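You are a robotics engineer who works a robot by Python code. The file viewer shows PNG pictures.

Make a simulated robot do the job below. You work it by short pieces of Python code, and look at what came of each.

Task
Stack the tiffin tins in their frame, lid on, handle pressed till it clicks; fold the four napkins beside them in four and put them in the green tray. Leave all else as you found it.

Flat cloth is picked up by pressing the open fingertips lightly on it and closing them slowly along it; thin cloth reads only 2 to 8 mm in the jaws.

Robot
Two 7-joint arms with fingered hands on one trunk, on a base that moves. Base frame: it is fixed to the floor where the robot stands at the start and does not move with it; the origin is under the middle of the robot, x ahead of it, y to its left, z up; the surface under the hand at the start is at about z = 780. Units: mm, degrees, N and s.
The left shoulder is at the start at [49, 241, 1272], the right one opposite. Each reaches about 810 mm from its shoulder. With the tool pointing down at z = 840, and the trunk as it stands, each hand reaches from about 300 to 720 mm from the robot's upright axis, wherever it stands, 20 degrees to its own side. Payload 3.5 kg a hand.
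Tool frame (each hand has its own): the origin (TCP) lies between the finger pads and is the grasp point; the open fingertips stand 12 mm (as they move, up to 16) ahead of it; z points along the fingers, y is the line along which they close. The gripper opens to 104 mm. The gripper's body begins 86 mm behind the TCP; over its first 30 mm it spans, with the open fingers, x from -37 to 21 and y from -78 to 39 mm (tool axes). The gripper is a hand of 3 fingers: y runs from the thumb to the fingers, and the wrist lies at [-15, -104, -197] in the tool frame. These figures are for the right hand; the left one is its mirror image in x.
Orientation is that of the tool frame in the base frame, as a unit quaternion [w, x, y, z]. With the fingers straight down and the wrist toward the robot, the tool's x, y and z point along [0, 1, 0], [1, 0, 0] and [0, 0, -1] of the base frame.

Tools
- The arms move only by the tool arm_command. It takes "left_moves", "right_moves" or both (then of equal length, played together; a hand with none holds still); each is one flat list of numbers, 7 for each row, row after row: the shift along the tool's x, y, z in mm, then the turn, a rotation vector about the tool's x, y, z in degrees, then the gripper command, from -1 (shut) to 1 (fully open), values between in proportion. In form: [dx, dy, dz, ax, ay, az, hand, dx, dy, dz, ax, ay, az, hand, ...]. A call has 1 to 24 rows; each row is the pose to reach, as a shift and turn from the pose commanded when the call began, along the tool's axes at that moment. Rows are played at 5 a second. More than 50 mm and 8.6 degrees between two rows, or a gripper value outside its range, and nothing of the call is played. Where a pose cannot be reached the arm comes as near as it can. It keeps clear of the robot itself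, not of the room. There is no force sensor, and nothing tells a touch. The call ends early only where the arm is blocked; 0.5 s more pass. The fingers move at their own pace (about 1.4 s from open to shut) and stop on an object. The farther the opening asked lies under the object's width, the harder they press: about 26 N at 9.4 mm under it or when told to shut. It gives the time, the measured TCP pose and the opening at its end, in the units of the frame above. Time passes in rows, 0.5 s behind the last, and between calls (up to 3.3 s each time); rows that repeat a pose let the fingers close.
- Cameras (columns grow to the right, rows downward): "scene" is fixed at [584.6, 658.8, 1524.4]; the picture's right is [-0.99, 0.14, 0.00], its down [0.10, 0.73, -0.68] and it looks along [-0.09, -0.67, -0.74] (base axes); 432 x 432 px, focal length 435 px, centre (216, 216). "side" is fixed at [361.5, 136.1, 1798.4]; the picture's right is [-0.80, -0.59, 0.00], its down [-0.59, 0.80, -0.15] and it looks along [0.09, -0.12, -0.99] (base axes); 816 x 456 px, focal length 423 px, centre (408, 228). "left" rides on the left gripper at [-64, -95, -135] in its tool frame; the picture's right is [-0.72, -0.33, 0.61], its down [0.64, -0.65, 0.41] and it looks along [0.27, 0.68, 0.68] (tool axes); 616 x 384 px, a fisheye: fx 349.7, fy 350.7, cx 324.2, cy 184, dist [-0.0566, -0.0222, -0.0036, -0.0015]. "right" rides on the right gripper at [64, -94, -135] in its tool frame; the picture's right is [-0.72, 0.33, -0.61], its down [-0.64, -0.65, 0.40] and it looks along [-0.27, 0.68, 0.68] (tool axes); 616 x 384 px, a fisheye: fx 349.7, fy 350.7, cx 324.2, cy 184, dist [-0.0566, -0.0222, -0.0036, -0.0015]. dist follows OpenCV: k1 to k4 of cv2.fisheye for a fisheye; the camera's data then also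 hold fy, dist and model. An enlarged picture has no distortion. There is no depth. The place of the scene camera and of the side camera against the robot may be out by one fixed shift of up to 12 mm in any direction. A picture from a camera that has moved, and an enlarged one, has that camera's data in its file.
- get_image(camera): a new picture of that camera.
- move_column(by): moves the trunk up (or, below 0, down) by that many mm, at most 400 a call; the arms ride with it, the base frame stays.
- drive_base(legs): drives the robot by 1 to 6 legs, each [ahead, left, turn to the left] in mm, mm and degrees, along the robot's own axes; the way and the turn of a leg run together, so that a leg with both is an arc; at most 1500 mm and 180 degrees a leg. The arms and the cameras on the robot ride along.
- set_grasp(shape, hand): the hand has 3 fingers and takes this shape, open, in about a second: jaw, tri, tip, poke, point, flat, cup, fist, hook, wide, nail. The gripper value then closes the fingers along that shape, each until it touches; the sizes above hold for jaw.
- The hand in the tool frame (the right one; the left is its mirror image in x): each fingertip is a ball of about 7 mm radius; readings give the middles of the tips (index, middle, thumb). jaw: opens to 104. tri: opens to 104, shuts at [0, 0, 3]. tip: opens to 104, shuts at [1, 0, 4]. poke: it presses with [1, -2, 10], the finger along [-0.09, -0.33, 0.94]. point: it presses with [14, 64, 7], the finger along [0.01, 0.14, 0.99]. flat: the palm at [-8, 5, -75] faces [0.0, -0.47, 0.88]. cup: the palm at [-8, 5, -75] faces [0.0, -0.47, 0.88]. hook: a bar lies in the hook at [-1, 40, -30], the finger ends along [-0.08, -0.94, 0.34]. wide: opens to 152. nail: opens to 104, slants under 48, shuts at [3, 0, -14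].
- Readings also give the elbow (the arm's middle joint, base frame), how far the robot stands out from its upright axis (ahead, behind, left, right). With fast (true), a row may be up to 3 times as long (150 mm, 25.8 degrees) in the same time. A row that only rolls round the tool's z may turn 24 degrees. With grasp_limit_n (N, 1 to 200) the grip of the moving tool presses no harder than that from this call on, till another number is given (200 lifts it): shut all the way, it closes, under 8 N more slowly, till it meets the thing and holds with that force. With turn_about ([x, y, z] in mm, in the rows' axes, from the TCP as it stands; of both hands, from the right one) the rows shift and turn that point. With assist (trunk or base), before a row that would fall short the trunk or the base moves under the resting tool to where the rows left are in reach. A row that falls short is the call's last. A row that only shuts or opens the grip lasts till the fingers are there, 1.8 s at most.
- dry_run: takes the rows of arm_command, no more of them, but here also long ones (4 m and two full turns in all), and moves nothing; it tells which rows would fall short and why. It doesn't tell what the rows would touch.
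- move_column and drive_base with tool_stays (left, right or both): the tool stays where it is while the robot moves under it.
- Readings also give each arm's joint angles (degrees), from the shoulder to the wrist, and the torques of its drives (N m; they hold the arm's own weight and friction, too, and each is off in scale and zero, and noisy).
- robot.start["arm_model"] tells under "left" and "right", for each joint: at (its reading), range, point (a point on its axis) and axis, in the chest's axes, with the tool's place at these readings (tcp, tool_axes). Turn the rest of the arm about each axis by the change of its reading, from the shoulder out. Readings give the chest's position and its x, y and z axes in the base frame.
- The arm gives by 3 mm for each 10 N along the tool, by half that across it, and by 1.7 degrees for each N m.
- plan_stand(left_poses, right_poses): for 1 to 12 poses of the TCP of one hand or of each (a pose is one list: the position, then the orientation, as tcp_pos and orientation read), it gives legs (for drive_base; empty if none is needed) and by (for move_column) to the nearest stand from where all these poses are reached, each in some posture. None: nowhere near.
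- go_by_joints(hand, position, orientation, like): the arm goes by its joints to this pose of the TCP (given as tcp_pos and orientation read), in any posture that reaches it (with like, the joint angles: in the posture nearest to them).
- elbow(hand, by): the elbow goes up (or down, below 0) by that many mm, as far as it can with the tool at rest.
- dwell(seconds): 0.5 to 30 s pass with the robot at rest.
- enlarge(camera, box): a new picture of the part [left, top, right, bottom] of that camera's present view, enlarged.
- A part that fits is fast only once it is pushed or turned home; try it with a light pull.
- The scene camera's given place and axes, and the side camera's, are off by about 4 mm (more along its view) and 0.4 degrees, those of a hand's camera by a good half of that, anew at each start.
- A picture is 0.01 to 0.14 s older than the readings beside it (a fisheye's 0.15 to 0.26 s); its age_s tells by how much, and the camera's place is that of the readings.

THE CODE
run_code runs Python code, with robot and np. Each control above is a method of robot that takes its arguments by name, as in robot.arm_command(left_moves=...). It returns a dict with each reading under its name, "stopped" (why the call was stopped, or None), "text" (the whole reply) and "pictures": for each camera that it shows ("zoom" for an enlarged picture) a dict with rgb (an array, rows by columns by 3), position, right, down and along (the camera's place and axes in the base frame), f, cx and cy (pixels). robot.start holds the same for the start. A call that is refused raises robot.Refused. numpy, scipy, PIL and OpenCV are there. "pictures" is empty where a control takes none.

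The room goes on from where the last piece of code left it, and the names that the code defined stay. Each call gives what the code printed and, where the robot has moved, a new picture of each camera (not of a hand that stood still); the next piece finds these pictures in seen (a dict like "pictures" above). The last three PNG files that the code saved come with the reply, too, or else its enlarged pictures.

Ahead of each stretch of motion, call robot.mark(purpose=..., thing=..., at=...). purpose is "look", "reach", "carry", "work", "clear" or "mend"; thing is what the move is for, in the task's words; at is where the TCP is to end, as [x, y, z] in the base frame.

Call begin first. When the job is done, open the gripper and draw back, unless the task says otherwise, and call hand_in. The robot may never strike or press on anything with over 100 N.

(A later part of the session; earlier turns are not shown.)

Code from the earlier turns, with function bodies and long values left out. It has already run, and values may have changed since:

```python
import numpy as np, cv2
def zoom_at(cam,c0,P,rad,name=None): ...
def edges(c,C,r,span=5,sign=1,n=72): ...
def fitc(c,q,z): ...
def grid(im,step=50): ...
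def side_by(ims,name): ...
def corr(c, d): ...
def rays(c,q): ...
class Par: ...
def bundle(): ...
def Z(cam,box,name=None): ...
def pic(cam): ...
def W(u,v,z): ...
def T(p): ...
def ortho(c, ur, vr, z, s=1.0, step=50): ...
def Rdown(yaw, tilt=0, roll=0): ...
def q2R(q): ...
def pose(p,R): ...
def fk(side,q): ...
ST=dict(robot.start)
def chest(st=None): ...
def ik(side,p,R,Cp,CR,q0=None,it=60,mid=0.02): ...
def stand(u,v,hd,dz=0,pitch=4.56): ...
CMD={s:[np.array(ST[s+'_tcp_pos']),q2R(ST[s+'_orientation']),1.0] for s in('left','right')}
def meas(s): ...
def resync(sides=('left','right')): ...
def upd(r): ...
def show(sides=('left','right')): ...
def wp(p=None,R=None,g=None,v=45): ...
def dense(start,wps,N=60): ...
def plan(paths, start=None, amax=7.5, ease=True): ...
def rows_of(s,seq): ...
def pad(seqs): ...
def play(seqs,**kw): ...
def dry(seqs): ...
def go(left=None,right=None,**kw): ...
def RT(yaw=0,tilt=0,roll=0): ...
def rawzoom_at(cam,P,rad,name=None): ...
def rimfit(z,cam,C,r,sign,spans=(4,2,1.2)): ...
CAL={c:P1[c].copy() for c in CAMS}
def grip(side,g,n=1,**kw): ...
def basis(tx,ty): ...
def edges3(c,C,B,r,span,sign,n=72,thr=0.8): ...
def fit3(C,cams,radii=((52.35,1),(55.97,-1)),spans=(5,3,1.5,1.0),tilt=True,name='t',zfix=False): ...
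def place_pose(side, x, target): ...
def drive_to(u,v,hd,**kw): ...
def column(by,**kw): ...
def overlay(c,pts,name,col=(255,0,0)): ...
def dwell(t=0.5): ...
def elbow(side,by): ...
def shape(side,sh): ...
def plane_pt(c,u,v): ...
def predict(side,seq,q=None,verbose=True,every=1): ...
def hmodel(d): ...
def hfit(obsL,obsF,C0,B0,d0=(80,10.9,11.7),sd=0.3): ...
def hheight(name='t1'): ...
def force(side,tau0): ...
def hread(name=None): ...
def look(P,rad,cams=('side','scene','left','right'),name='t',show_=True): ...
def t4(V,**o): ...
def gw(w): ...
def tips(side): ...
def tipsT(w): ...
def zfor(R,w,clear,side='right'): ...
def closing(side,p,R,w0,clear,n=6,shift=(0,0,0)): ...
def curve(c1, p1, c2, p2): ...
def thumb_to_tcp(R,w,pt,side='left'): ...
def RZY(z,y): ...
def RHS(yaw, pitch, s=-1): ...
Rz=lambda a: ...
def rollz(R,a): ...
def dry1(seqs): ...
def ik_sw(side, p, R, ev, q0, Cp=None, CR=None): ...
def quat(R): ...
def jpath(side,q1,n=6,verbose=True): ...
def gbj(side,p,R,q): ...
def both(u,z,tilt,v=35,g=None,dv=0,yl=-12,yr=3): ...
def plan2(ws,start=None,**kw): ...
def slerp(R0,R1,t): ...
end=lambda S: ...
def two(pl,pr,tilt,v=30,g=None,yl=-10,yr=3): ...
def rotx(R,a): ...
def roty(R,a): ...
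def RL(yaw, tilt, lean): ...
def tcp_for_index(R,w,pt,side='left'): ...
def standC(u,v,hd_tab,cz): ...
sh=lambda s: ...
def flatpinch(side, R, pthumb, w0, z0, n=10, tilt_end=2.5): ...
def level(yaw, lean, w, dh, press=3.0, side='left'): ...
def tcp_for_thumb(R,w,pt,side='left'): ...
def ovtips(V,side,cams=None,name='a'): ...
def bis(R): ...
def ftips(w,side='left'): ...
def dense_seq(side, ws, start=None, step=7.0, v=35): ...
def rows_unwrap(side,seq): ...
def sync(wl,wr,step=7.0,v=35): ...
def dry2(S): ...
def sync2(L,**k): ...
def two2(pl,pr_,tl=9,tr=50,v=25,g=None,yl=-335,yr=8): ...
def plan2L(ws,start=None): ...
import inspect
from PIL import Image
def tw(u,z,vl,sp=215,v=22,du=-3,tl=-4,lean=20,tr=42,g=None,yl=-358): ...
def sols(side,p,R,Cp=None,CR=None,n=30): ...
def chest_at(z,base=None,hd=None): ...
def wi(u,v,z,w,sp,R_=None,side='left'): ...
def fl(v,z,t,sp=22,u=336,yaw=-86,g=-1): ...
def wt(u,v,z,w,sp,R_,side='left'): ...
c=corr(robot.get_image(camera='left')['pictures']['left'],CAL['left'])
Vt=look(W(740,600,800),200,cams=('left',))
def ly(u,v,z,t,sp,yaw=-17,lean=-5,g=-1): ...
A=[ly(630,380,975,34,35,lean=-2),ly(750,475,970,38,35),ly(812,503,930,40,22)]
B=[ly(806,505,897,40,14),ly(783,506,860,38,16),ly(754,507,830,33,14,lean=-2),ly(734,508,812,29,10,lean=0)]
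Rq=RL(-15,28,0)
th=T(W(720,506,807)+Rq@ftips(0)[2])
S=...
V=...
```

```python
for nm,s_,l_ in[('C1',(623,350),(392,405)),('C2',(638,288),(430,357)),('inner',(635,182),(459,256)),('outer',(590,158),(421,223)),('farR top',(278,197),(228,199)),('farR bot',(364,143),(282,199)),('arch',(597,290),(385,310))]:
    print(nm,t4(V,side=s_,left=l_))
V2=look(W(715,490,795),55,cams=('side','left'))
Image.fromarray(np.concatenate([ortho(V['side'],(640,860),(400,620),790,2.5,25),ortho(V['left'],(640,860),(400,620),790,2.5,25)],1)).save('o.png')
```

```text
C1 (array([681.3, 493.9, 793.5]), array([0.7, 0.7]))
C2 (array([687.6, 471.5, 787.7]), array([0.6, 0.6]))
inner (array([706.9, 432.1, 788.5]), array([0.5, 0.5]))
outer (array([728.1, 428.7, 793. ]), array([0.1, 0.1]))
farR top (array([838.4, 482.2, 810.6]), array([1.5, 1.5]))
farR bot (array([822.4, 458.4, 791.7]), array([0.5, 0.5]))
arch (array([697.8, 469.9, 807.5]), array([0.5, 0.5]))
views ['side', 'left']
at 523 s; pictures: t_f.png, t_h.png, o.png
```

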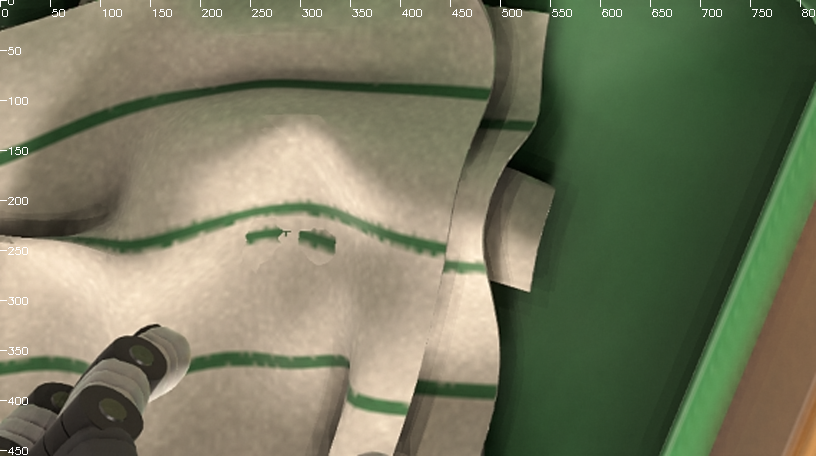

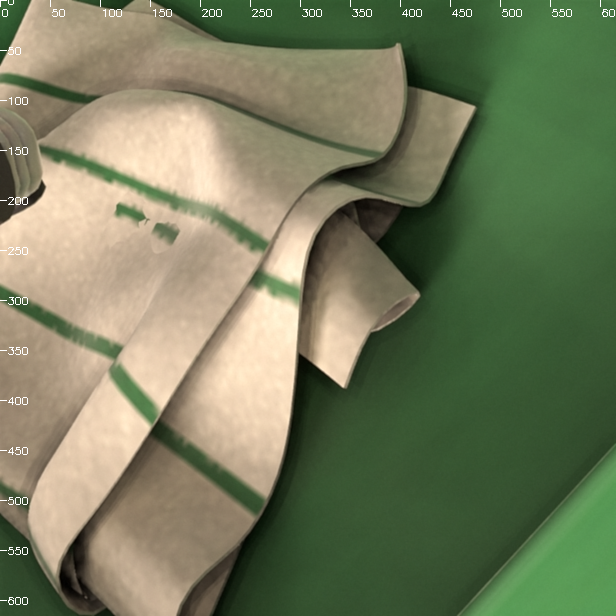

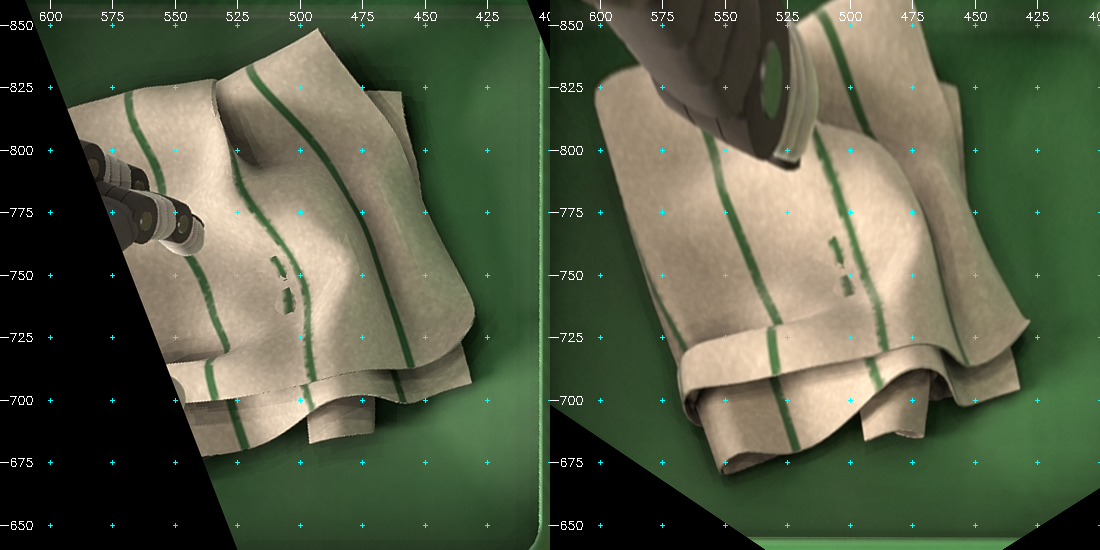

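```python
robot.mark(purpose='mend',thing='white napkin',at=list(map(float,W(692,440,798))))
shape('poke','left') if list(inspect.signature(shape).parameters)[0] not in('side','hand') else shape('left','poke')
print(CMD['left'][2],tips('left').round())
Rk=RT(-12,17)
def pk(u,v,z,sp,R_=Rk): return wp(W(u,v,z)-R_@np.array([-1,-2,10.]),R_,None,sp)
S=plan({'left':[pk(683,506,815,35),pk(683,501,788,10),pk(686,472,787.5,9),pk(691,440,787.5,9),pk(684,432,850,25)]})
if dry2(S):
    play(S);show()
    V=look(W(735,490,795),90,cams=('side','left'))
```

```text
1.0 [[698. 491. 904.]
 [675. 511. 943.]
 [675. 486. 939.]]
16 every row is in reach
left uvz [684.2 434.  858.9] err [ 1.   0.8 -1.2] rot [ 0.  -0.4  0. ] w 0.0 q [ 27.  28.  -3. 105.  16. -67.  18.] elb [306. 599. 902.]
right uvz [205.4 -17.5 804.4] err [ 0.3 -0.1 -1. ] rot [0.  0.1 0. ] w 31.2 q [-17.  68. -56. 136. -83. -65. 112.] elb [-142. -189. 1021.]
t 529.1 base [ -2.4 303.2] -4.9 chest [  57.6  282.1 1151.9] stopped None
views ['side', 'left']
at 529 s; pictures: scene, left, side, t_f.png, t_h.png
```

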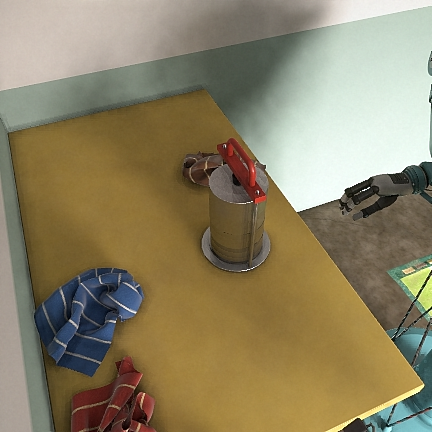

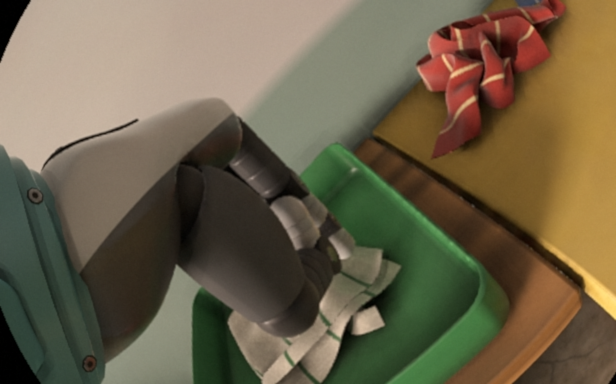

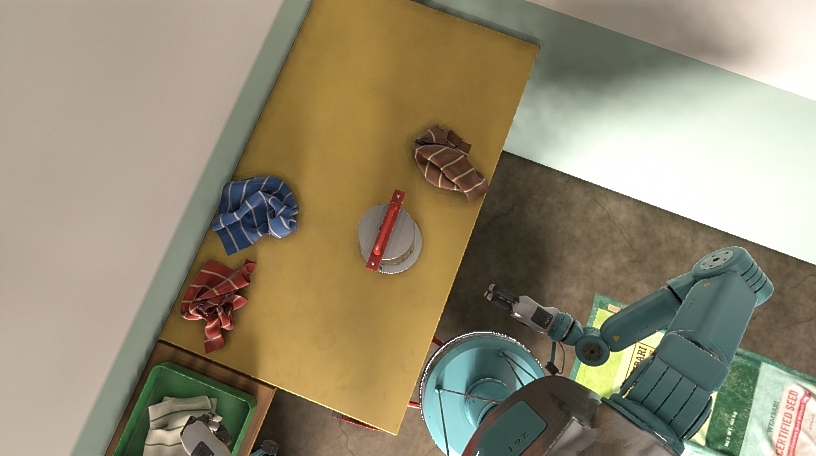

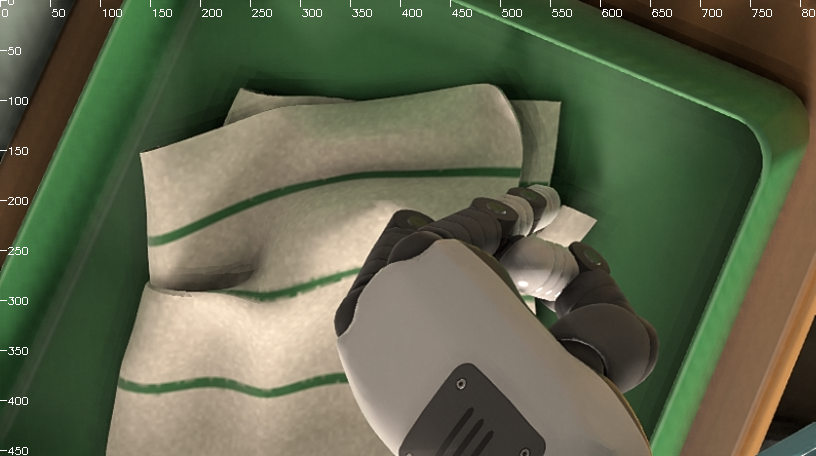

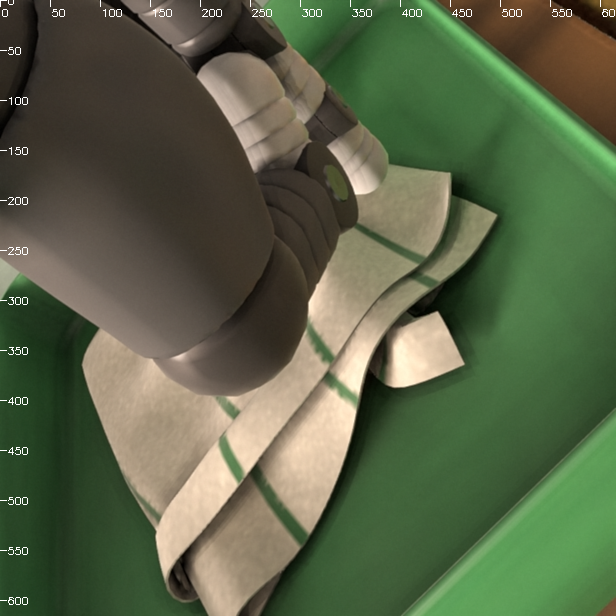

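```python
print('C',t4(V,side=(597,220),left=(464,365)),'C2',t4(V,side=(563,207),left=(438,312)),'inner',t4(V,side=(560,102),left=(497,215)),'outer',t4(V,side=(500,88),left=(451,173)))
Vr=look(W(800,230,790),135,name='r',show_=False);side_by([Vr[k]['rgb'] for k in('side','scene')],'r');side_by([Vr[k]['rgb'] for k in('left',)],'r2')
V2=look(W(700,460,795),45,cams=('left',))
```

```text
C (array([685. , 457. , 786.5]), array([0.2, 0.2])) C2 (array([695.6, 453. , 795.9]), array([0.3, 0.3])) inner (array([715.4, 424.5, 785.2]), array([0., 0.])) outer (array([736.5, 426.2, 790.6]), array([0.3, 0.3]))
views ['left']
at 529 s; pictures: r.png, r2.png, t_h.png
```

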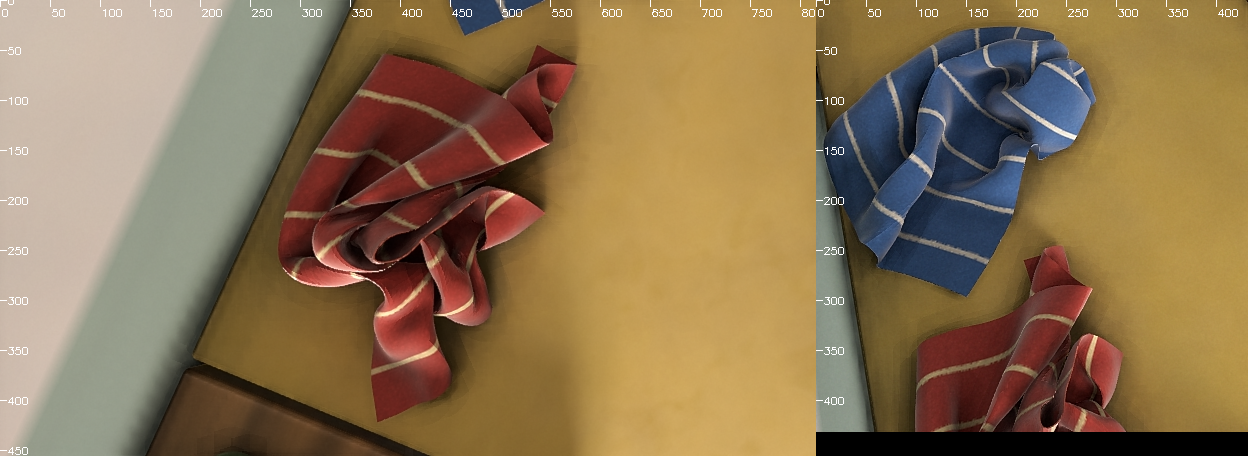

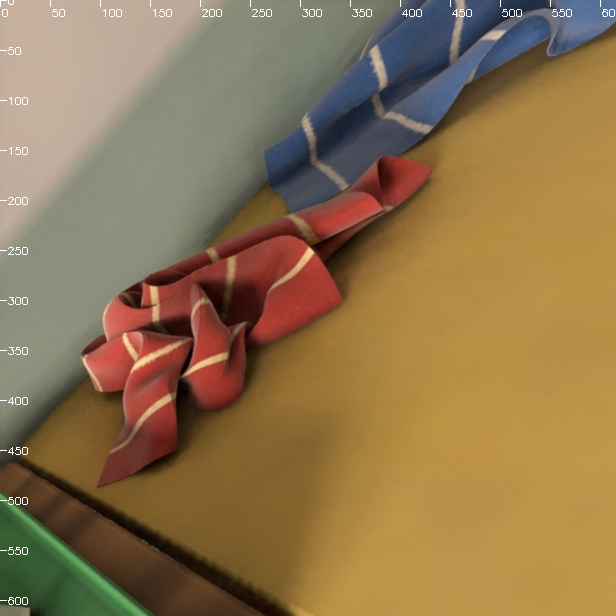

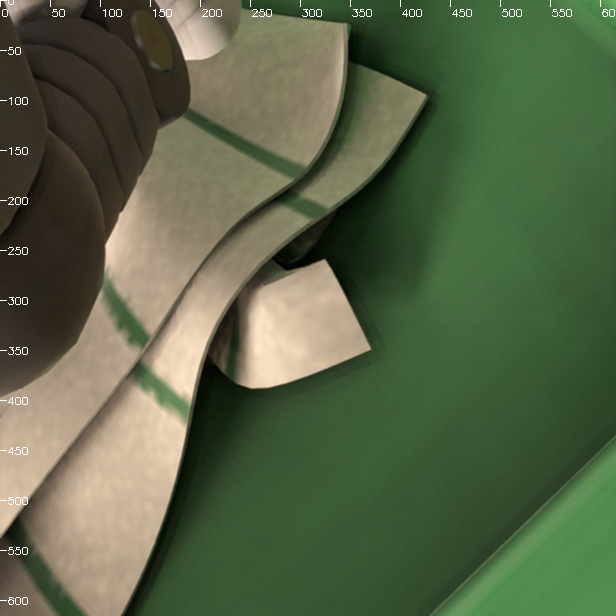

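```python
S=plan({'left':[pk(688,466,805,30),pk(689,465,784.5,9),pk(696,440,784.5,8),pk(692,438,812,14),pk(700,410,890,35)]})
if dry2(S):
    play(S);show()
    V=look(W(735,480,795),90,cams=('side','left'))
```

```text
13 every row is in reach
left uvz [699.3 412.4 899.1] err [ 0.1  1.2 -1. ] rot [ 0.2 -0.2  0.1] w 0.0 q [ 35.  26.  -5. 104.  15. -74.  17.] elb [336. 577. 915.]
right uvz [205.5 -17.5 804.3] err [ 0.4 -0.1 -1.1] rot [0.  0.1 0. ] w 31.2 q [-17.  68. -56. 136. -83. -65. 112.] elb [-142. -189. 1021.]
t 532.1 base [ -2.4 303.2] -4.9 chest [  57.6  282.1 1151.9] stopped None
views ['side', 'left']
at 532 s; pictures: scene, left, side, t_f.png, t_h.png
```

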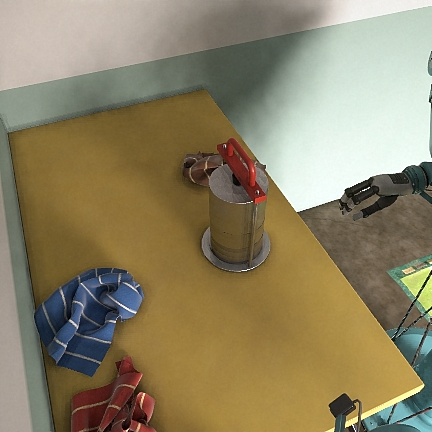

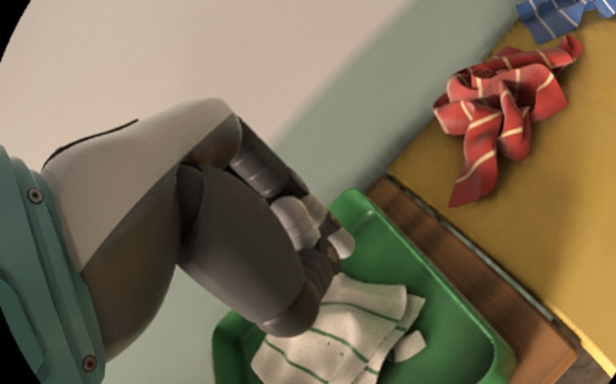

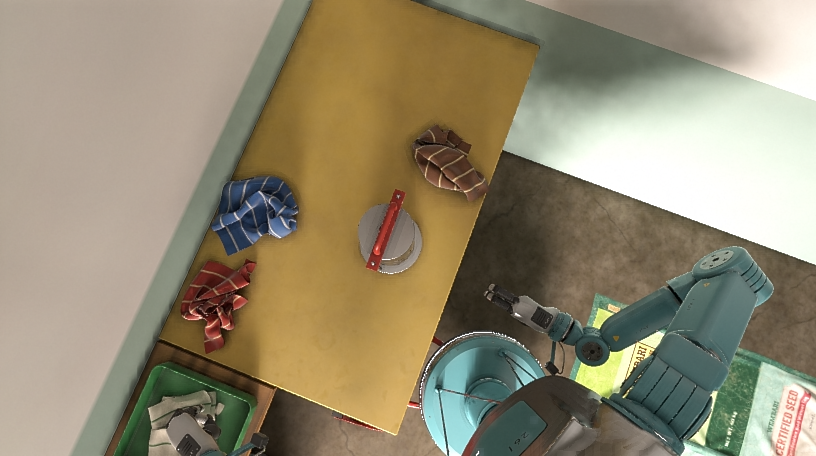

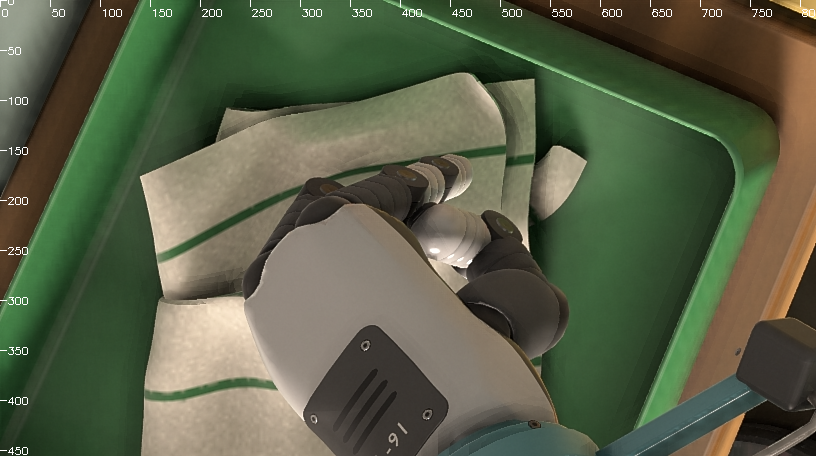

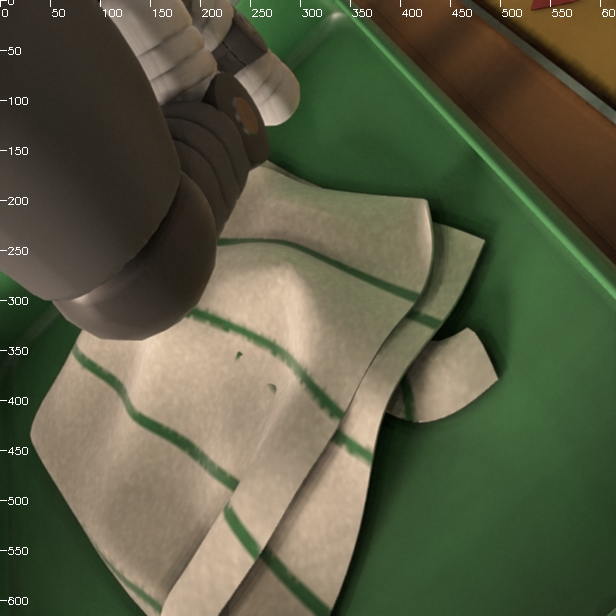

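```python
print('C',t4(V,side=(586,161),left=(498,379)),'inner',t4(V,side=(535,79),left=(485,240)),'outer',t4(V,side=(470,73),left=(428,199)))
print('B corner',t4(Vr,side=(545,213),left=(342,299),scene=(305,352)))
print('B stripe end',t4(Vr,side=(511,192),left=(313,248),scene=(281,336)))
print('top');curve(Vr['left'],[(330,275),(300,239),(275,238),(233,255),(190,272)],Vr['side'],[(545,213),(511,192),(492,187),(470,198),(430,230),(400,255),(380,262)])
print('low');curve(Vr['left'],[(320,313),(290,330),(255,347)],Vr['side'],[(545,213),(510,235),(480,250),(460,262)])
print('stripe');curve(Vr['left'],[(295,272),(270,293)],Vr['side'],[(511,192),(495,205),(485,220),(480,240)])
print('A',t4(Vr,side=(378,421),left=(98,487)),'Ccorner',t4(Vr,side=(577,65),left=(431,171)))
Vb=look(W(755,205,795),60,name='t')
```

```text
C (array([692.7, 432.1, 784.2]), array([0.3, 0.3])) inner (array([722.9, 410.1, 787.9]), array([0.2, 0.2])) outer (array([746.4, 415.8, 790.8]), array([0.5, 0.5]))
B corner (array([738.8, 198. , 782.5]), array([0.8, 0.6, 1.2]))
B stripe end (array([751.8, 190.5, 808.8]), array([1.2, 0.5, 0.8]))
top
(330, 275) [743.3 195.2 794.9] 0.0
(300, 239) [756.1 190.2 814.9] 0.1
(275, 238) [764.2 194.5 821.3] 0.1
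(233, 255) [773.5 211.  827.7] 0.0
(190, 272) [781.7 230.1 835.7] 0.0
low
(320, 313) [744.4 206.4 781.1] 0.1
(290, 330) [752.8 217.8 780.8] 0.1
(255, 347) [764.1 230.5 780.9] 0.0
stripe
(295, 272) [758.8 196.8 800.7] 0.1
(270, 293) [763.5 209.9 799.8] 0.0
A (array([782. , 345.6, 779.7]), array([0.2, 0.2])) Ccorner (array([756. , 110.5, 784. ]), array([0., 0.]))
views ['side', 'scene', 'left', 'right']
at 532 s; pictures: t_f.png, t_h.png
```

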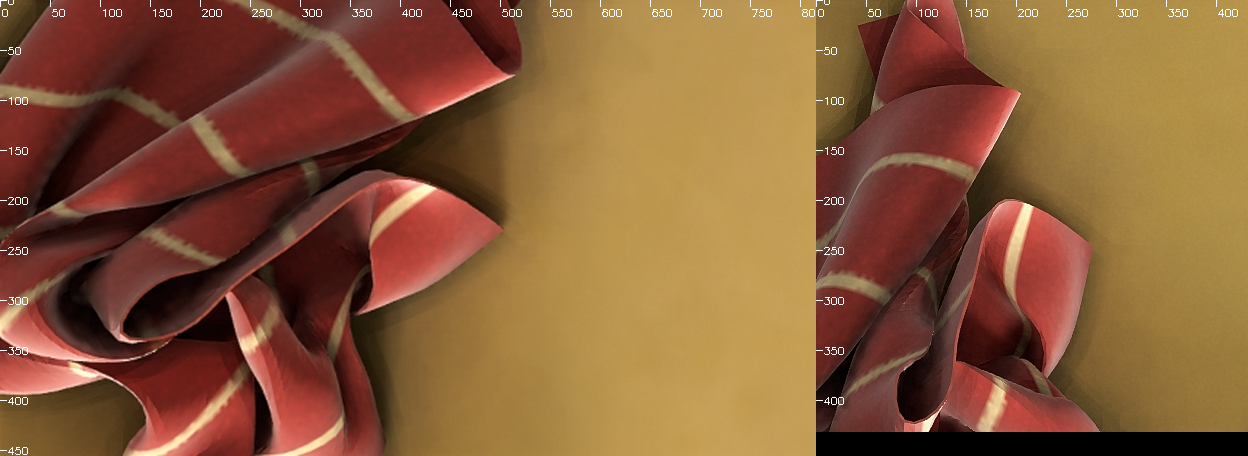

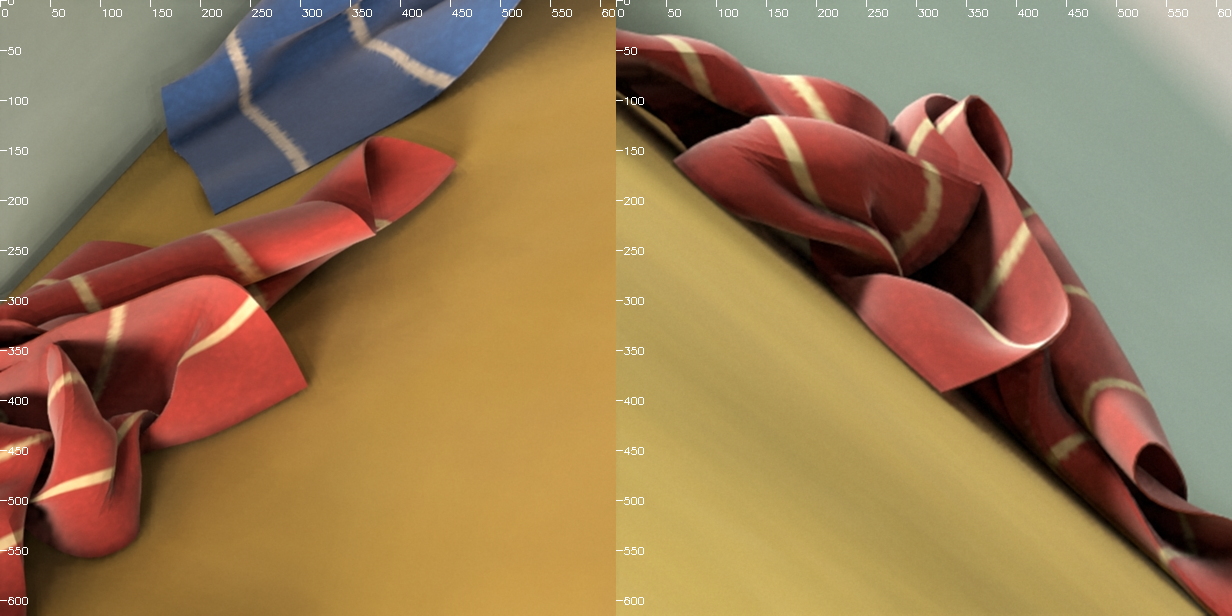

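```python
print('2nd band',t4(Vb,side=(310,178),left=(262,295)),t4(Vb,side=(310,178),right=(456,445)))
Va=look(W(775,310,790),55,name='t')
```

```text
2nd band (array([765.5, 192. , 813.4]), array([15.6, 15.6])) (array([789.9, 190.1, 792.4]), array([13., 13.]))
views ['side', 'left', 'right']
at 532 s; pictures: t_f.png, t_h.png
```

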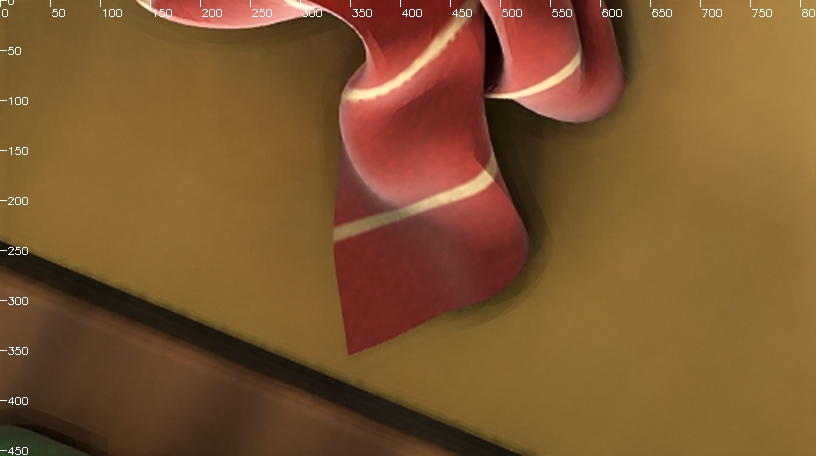

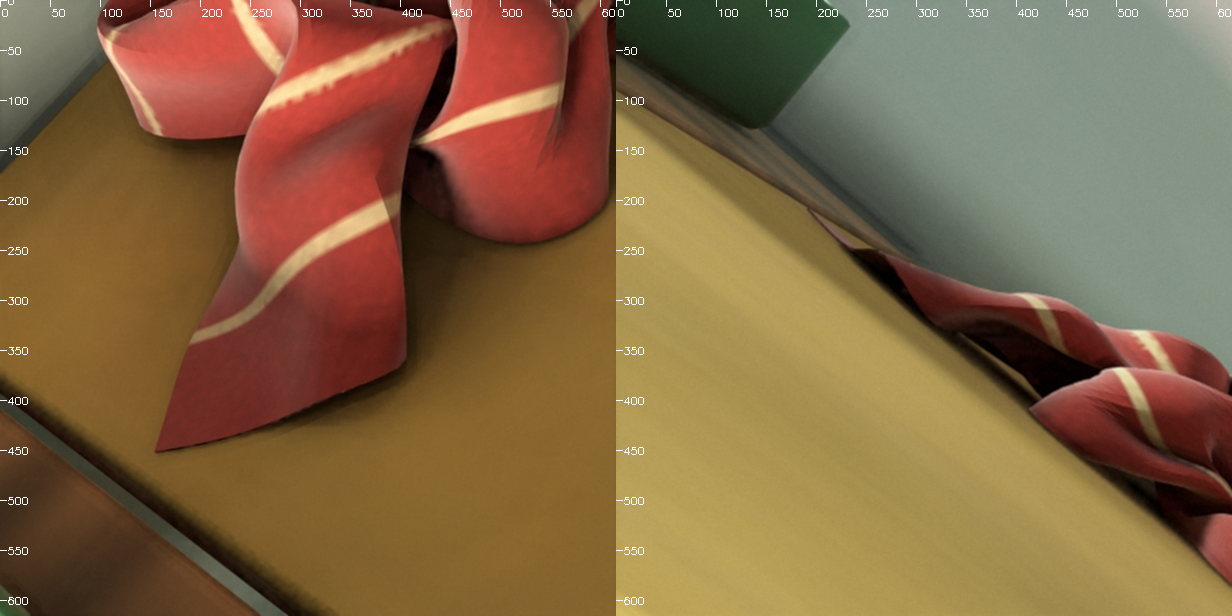

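```python
print(t4(Vb,side=(309,162),scene=(107,268)),t4(Vb,side=(313,188),scene=(119,300)))
print(t4(Vb,side=(150,230),scene=(32,395)),t4(Vb,side=(220,262),scene=(108,350)))
print('roll',t4(Vb,side=(410,118),scene=(158,176),left=(258,279)),t4(Vb,side=(240,175),scene=(66,296),left=(92,308)))
print('arch');curve(Vb['left'],[(305,389),(280,335),(252,297),(215,276),(170,287),(118,306)],Vb['side'],[(503,230),(470,205),(435,185),(400,174),(370,172),(340,195),(290,235),(230,290)])
print('lower edge');curve(Vb['left'],[(260,410),(200,437),(150,450)],Vb['side'],[(503,230),(460,262),(420,290),(380,308),(355,315)])
print('stripe');curve(Vb['left'],[(252,297),(220,335),(185,360)],Vb['side'],[(435,185),(405,205),(380,228),(370,245)])
im=[ortho(Vb['side'],(715,815),(150,260),z,4,10) for z in (795,)]+[ortho(Vb['scene'],(715,815),(150,260),795,4,10)]
Image.fromarray(np.concatenate(im,1)).save('o.png')
```

```text
(array([783.3, 196.5, 811.2]), array([0.2, 0.2])) (array([782.6, 203.4, 803.9]), array([0.1, 0.1]))
(array([809.2, 225.1, 823.8]), array([0.4, 0.4])) (array([787.1, 224.5, 829.8]), array([0.3, 0.3]))
roll (array([763.6, 176. , 805.3]), array([2.2, 0.7, 2. ])) (array([794.6, 203.5, 820.2]), array([1. , 0.5, 0.9]))
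arch
(305, 389) [738.  198.6 782.5] 0.4
(280, 335) [744.  193.2 799.2] 0.0
(252, 297) [751.1 190.  811.3] 0.0
(215, 276) [759.6 190.2 820.1] 0.0
(170, 287) [766.9 198.2 823.8] 0.0
(118, 306) [772.8 211.2 828.9] 0.0
lower edge
(260, 410) [744.2 208.  782.1] 0.1
(200, 437) [753.2 221.9 782.8] 0.0
(150, 450) [762.9 231.3 784.5] 0.0
stripe
(252, 297) [750.4 190.8 812.1] 0.1
(220, 335) [757.6 198.  803.4] 0.0
(185, 360) [762.5 207.6 801.9] 0.0
at 532 s; pictures: o.png
```

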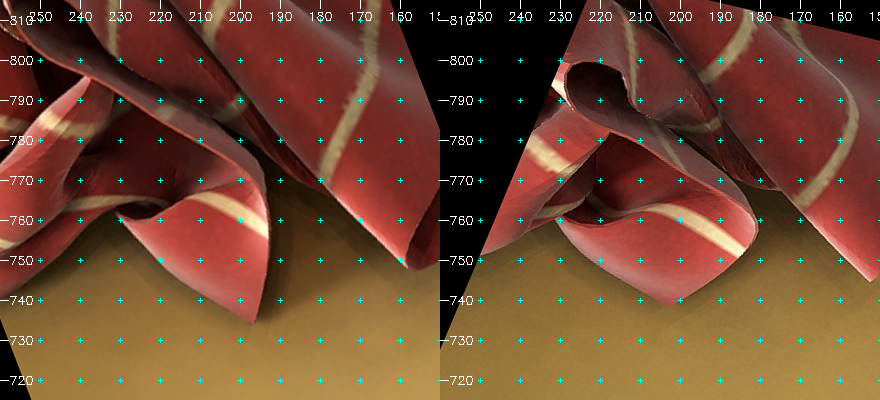

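```python
for nm,s_,l_ in[('tip',(348,355),(155,452)),('hem/stripe',(333,235),(190,338)),('side end',(520,270),(403,365)),('stripe mid',(420,205),(300,258)),('stripe r',(492,175),(395,205))]:
    print(nm,t4(Va,side=s_,left=l_))
def wi2(u,v,z,w,sp,yaw,t,lean,side='left'):
    R_=RL(yaw,t,lean);return wp(tcp_for_index(R_,w,W(u,v,z),side),R_,gw(w),sp)
for yaw,t,lean in[(-25,-5,18),(-15,-4,15),(-35,-3,25)]:
    R_=RL(yaw,t,lean);p=tcp_for_index(R_,20,W(779,319,785.5),'left');print(yaw,t,lean,T(p+ftips(20)@R_.T).round(1).tolist())
    for cz in(1152,1100):
        q,e,mg,pts=ik('left',p,R_,*chest_at(cz),q0=np.array(ST['left_joint angles']));print('  ',cz,round(e),round(mg),q.round(),T(pts[3]).round())
```

```text
tip (array([781.1, 345.4, 782. ]), array([0.3, 0.3]))
hem/stripe (array([796.4, 320.7, 782.8]), array([0.2, 0.2]))
side end (array([745.9, 308.5, 789.9]), array([2.1, 2.1]))
stripe mid (array([772.1, 301.2, 799.9]), array([1.2, 1.2]))
stripe r (array([756.6, 287.1, 806.6]), array([0.8, 0.8]))
-25 -5 18 [[779.0, 319.1, 785.3], [786.2, 333.4, 790.9], [749.9, 338.5, 791.3]]
   1152 0 32 [ 55.   9. -22.  41.   5. -62.  -0.] [ 414.  444. 1003.]
   1100 0 36 [ 52.  13. -23.  59.   8. -76.   1.] [429. 462. 940.]
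-15 -4 15 [[779.0, 319.1, 785.3], [783.5, 334.7, 790.1], [746.9, 333.3, 790.5]]
   1152 0 31 [ 57.   8. -23.  39.   2. -63.  12.] [ 416.  438. 1008.]
   1100 0 35 [ 53.  12. -23.  58.   4. -77.  12.] [430. 455. 943.]
-35 -3 25 [[779.0, 319.1, 785.3], [788.1, 331.3, 792.9], [753.4, 343.1, 790.8]]
   1152 0 35 [ 50.  12. -26.  50.   7. -59.  -8.] [405. 464. 982.]
   1100 0 39 [ 49.  16. -26.  66.   9. -72.  -7.] [422. 480. 926.]
at 532 s; pictures: none, as the robot has not moved
```

```python
robot.mark(purpose='reach',thing='red napkin',at=list(map(float,W(778,314,790))))
shape('jaw','left') if list(inspect.signature(shape).parameters)[0] not in('side','hand') else shape('left','jaw')
a=(-28,-6,18)
S=plan({'left':[wi2(765,330,850,24,35,-24,0,14),wi2(778.5,315,802,20,20,*a),wi2(778.5,314.5,785.3,20,7,*a)]})
ok=dry2(S)
if ok:
    play(S);print(tips('left').round(1))
    S=plan({'left':[wi2(740,305,785.3,20,16,*a),wi2(660,300,785.3,20,24,-32,-6,18),wi2(590,320,785.3,20,24,-38,-6,18),wi2(548,346,785.3,20,16,-42,-6,18)]})
    robot.mark(purpose='carry',thing='red napkin',at=list(map(float,S['left'][-1][0])))
    play(S);show();print(tips('left').round(1))
    V=look(W(660,280,790),190)
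```

```text
11 every row is in reach
[[778.3 314.8 788.2]
 [788.3 328.4 793.2]
 [752.  335.3 794.3]]
left uvz [542.  358.5 796.2] err [ 3.1 -1.7  3.5] rot [-0.8 -1.1  0. ] w 20.2 q [ 25.  28. -24. 119.  13. -88.   4.] elb [292. 593. 893.]
right uvz [205.2 -17.7 804.4] err [ 0.1 -0.3 -1. ] rot [0.  0.1 0. ] w 31.2 q [-17.  68. -56. 136. -83. -65. 112.] elb [-142. -189. 1021.]
t 539.1 base [ -2.4 303.2] -4.9 chest [  57.2  281.8 1152. ] stopped None
[[552.1 344.  789.2]
 [562.6 356.  794.5]
 [529.  371.6 795. ]]
views ['side', 'scene', 'left', 'right']
at 539 s; pictures: scene, left, side, t_f.png, t_h.png
```

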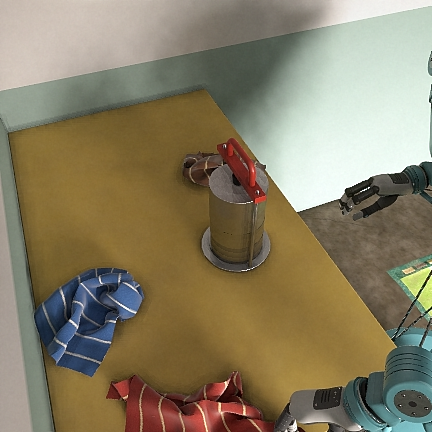

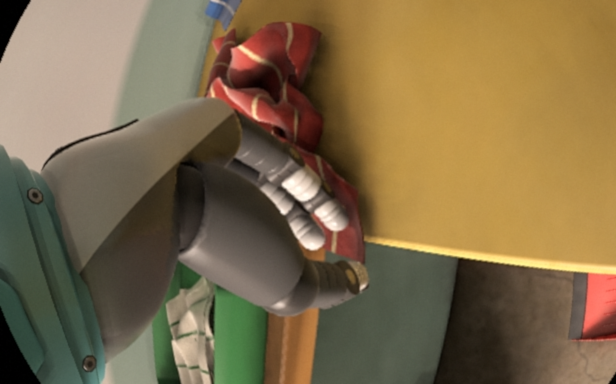

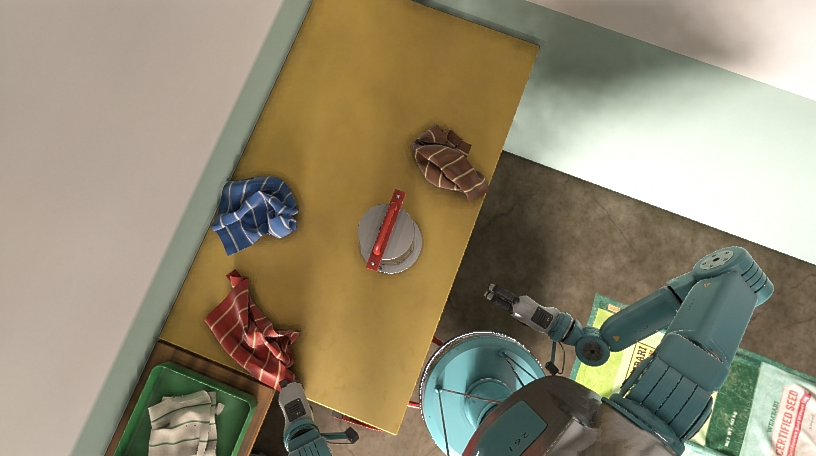

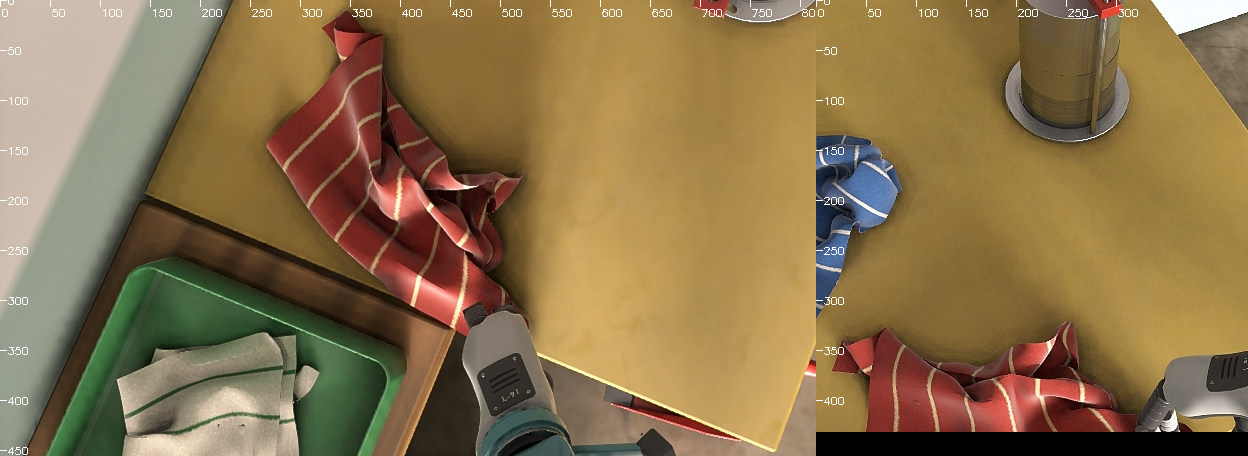

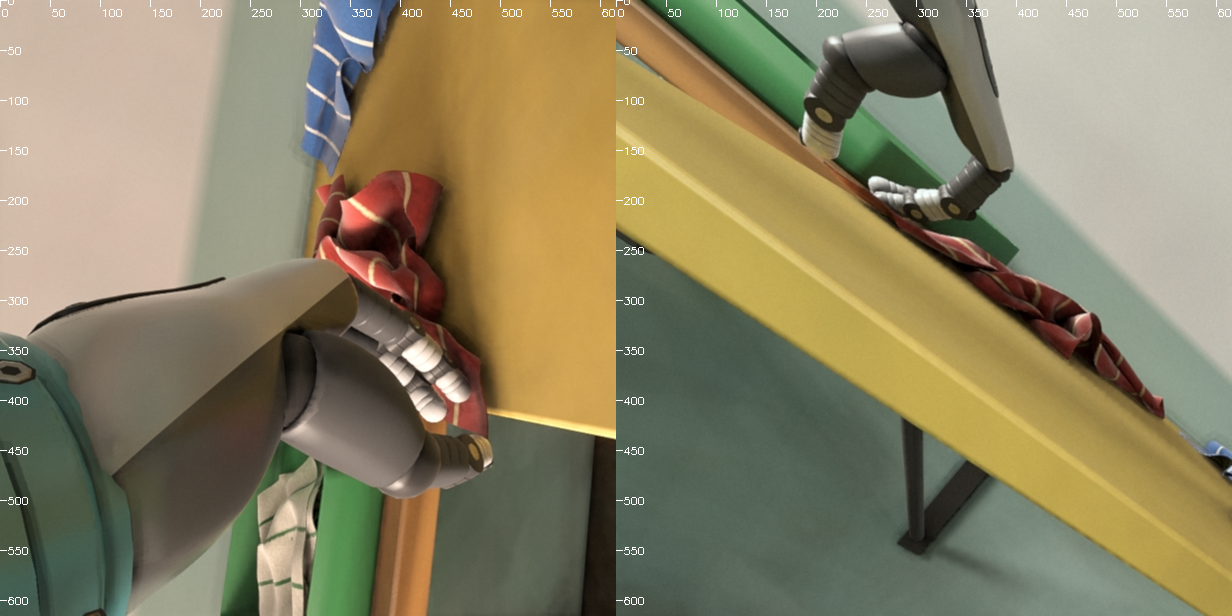

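```python
V2=look(W(550,350,782),55,cams=('left','right','scene'))
Image.fromarray(ortho(V2['left'],(500,610),(300,400),780,5,10)).save('o.png')
```

```text
views ['left', 'right', 'scene']
at 539 s; pictures: t_f.png, t_h.png, o.png
```

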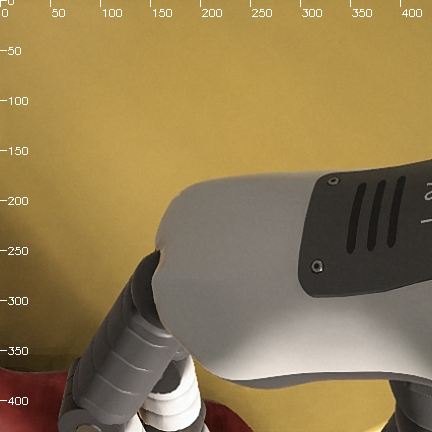

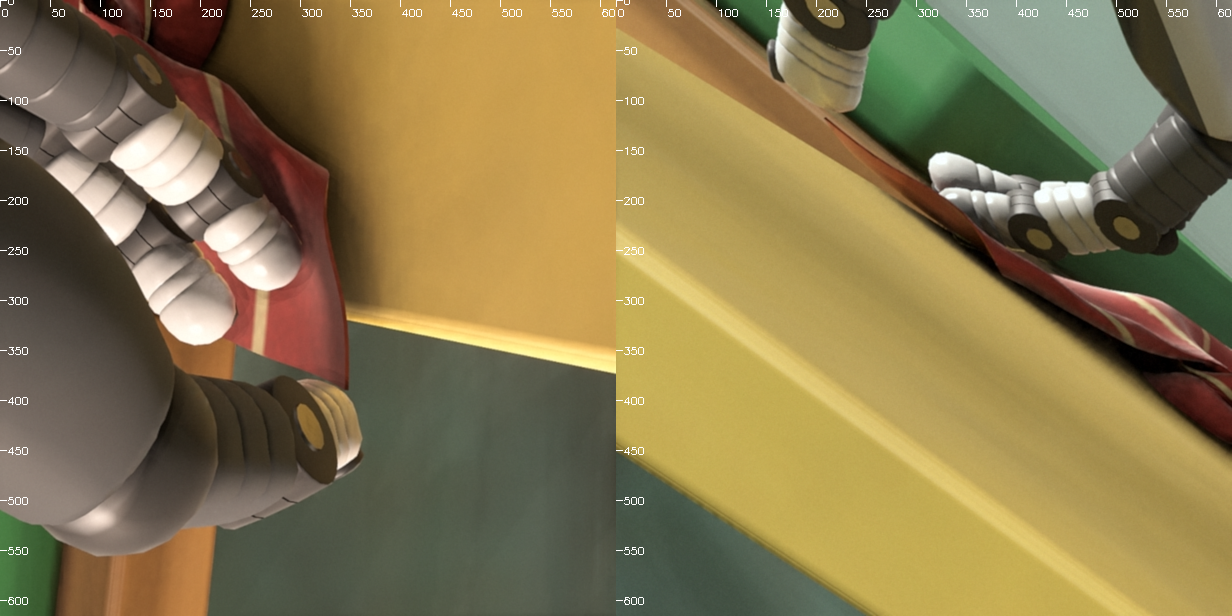

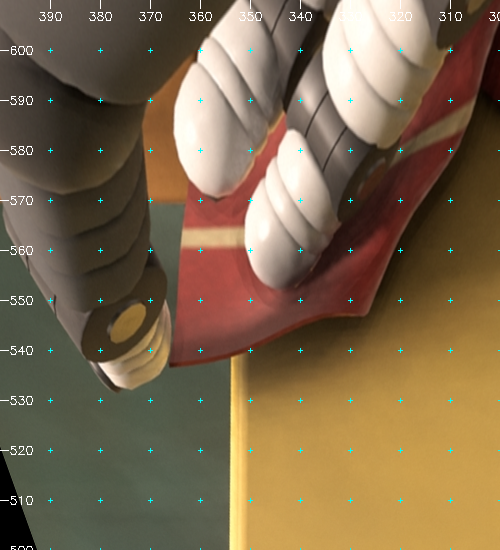

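```python
Rg=RL(-56,52,3)
pf=tcp_for_thumb(Rg,0,W(559,360.5,777.5));tt=T(pf+ftips(0)@Rg.T);print(tt.round(1))
iu,iv=tt[0,:2]
S=plan({'left':[wi2(552,346,797,26,9,-44,2,16),wi2(iu,iv-4,800,36,25,-56,46,5),wi2(iu+2,iv-9,786,34,7,-56,52,3),wi2(iu,iv-1,786,28,6,-56,52,3)]})
for t in np.linspace(0,1,5)[1:]:
    w=28*(1-t);S['left'].append((tcp_for_index(Rg,w,W(iu,iv-1+t,786+t*(tt[0,2]-786)),'left'),Rg,gw(w)))
S['left'].append(S['left'][-1])
print([T(p+ftips((g+1)*52)@R_.T)[2].round().tolist() for p,R_,g in S['left']])
if dry2(S):
    robot.mark(purpose='reach',thing='red napkin',at=list(map(float,pf)))
    play(S,grasp_limit_n=12);show();print(tips('left').round(1))
    V2=look(W(555,352,782),55,cams=('left','side'))
```

```text
[[559.9 348.5 788.4]
 [573.4 358.9 789.2]
 [559.  360.5 777.5]]
[[526.0, 376.0, 796.0], [527.0, 379.0, 798.0], [528.0, 380.0, 795.0], [530.0, 381.0, 791.0], [532.0, 381.0, 786.0], [535.0, 381.0, 781.0], [538.0, 380.0, 775.0], [542.0, 379.0, 769.0], [545.0, 377.0, 762.0], [547.0, 373.0, 755.0], [549.0, 370.0, 749.0], [549.0, 372.0, 751.0], [549.0, 374.0, 753.0], [552.0, 370.0, 759.0], [554.0, 367.0, 765.0], [557.0, 364.0, 771.0], [559.0, 360.0, 777.0], [559.0, 360.0, 777.0]]
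18 every row is in reach
left uvz [561.9 359.5 785.9] err [1.5 1.3 0.4] rot [ 0.1 -0.3 -0. ] w 0.0 q [ 16.  57. -44.  95.  43.  27.   3.] elb [275. 716. 970.]
right uvz [205.2 -17.5 804.5] err [ 0.1 -0.1 -0.9] rot [0.  0.1 0. ] w 31.2 q [-17.  68. -56. 136. -83. -65. 112.] elb [-142. -189. 1021.]
t 543.1 base [ -2.4 303.2] -4.9 chest [  57.3  282.1 1152. ] stopped None
[[561.1 349.1 786.6]
 [575.6 361.  787.6]
 [560.3 361.8 775.8]]
views ['left', 'side']
at 543 s; pictures: scene, left, side, t_f.png, t_h.png
```

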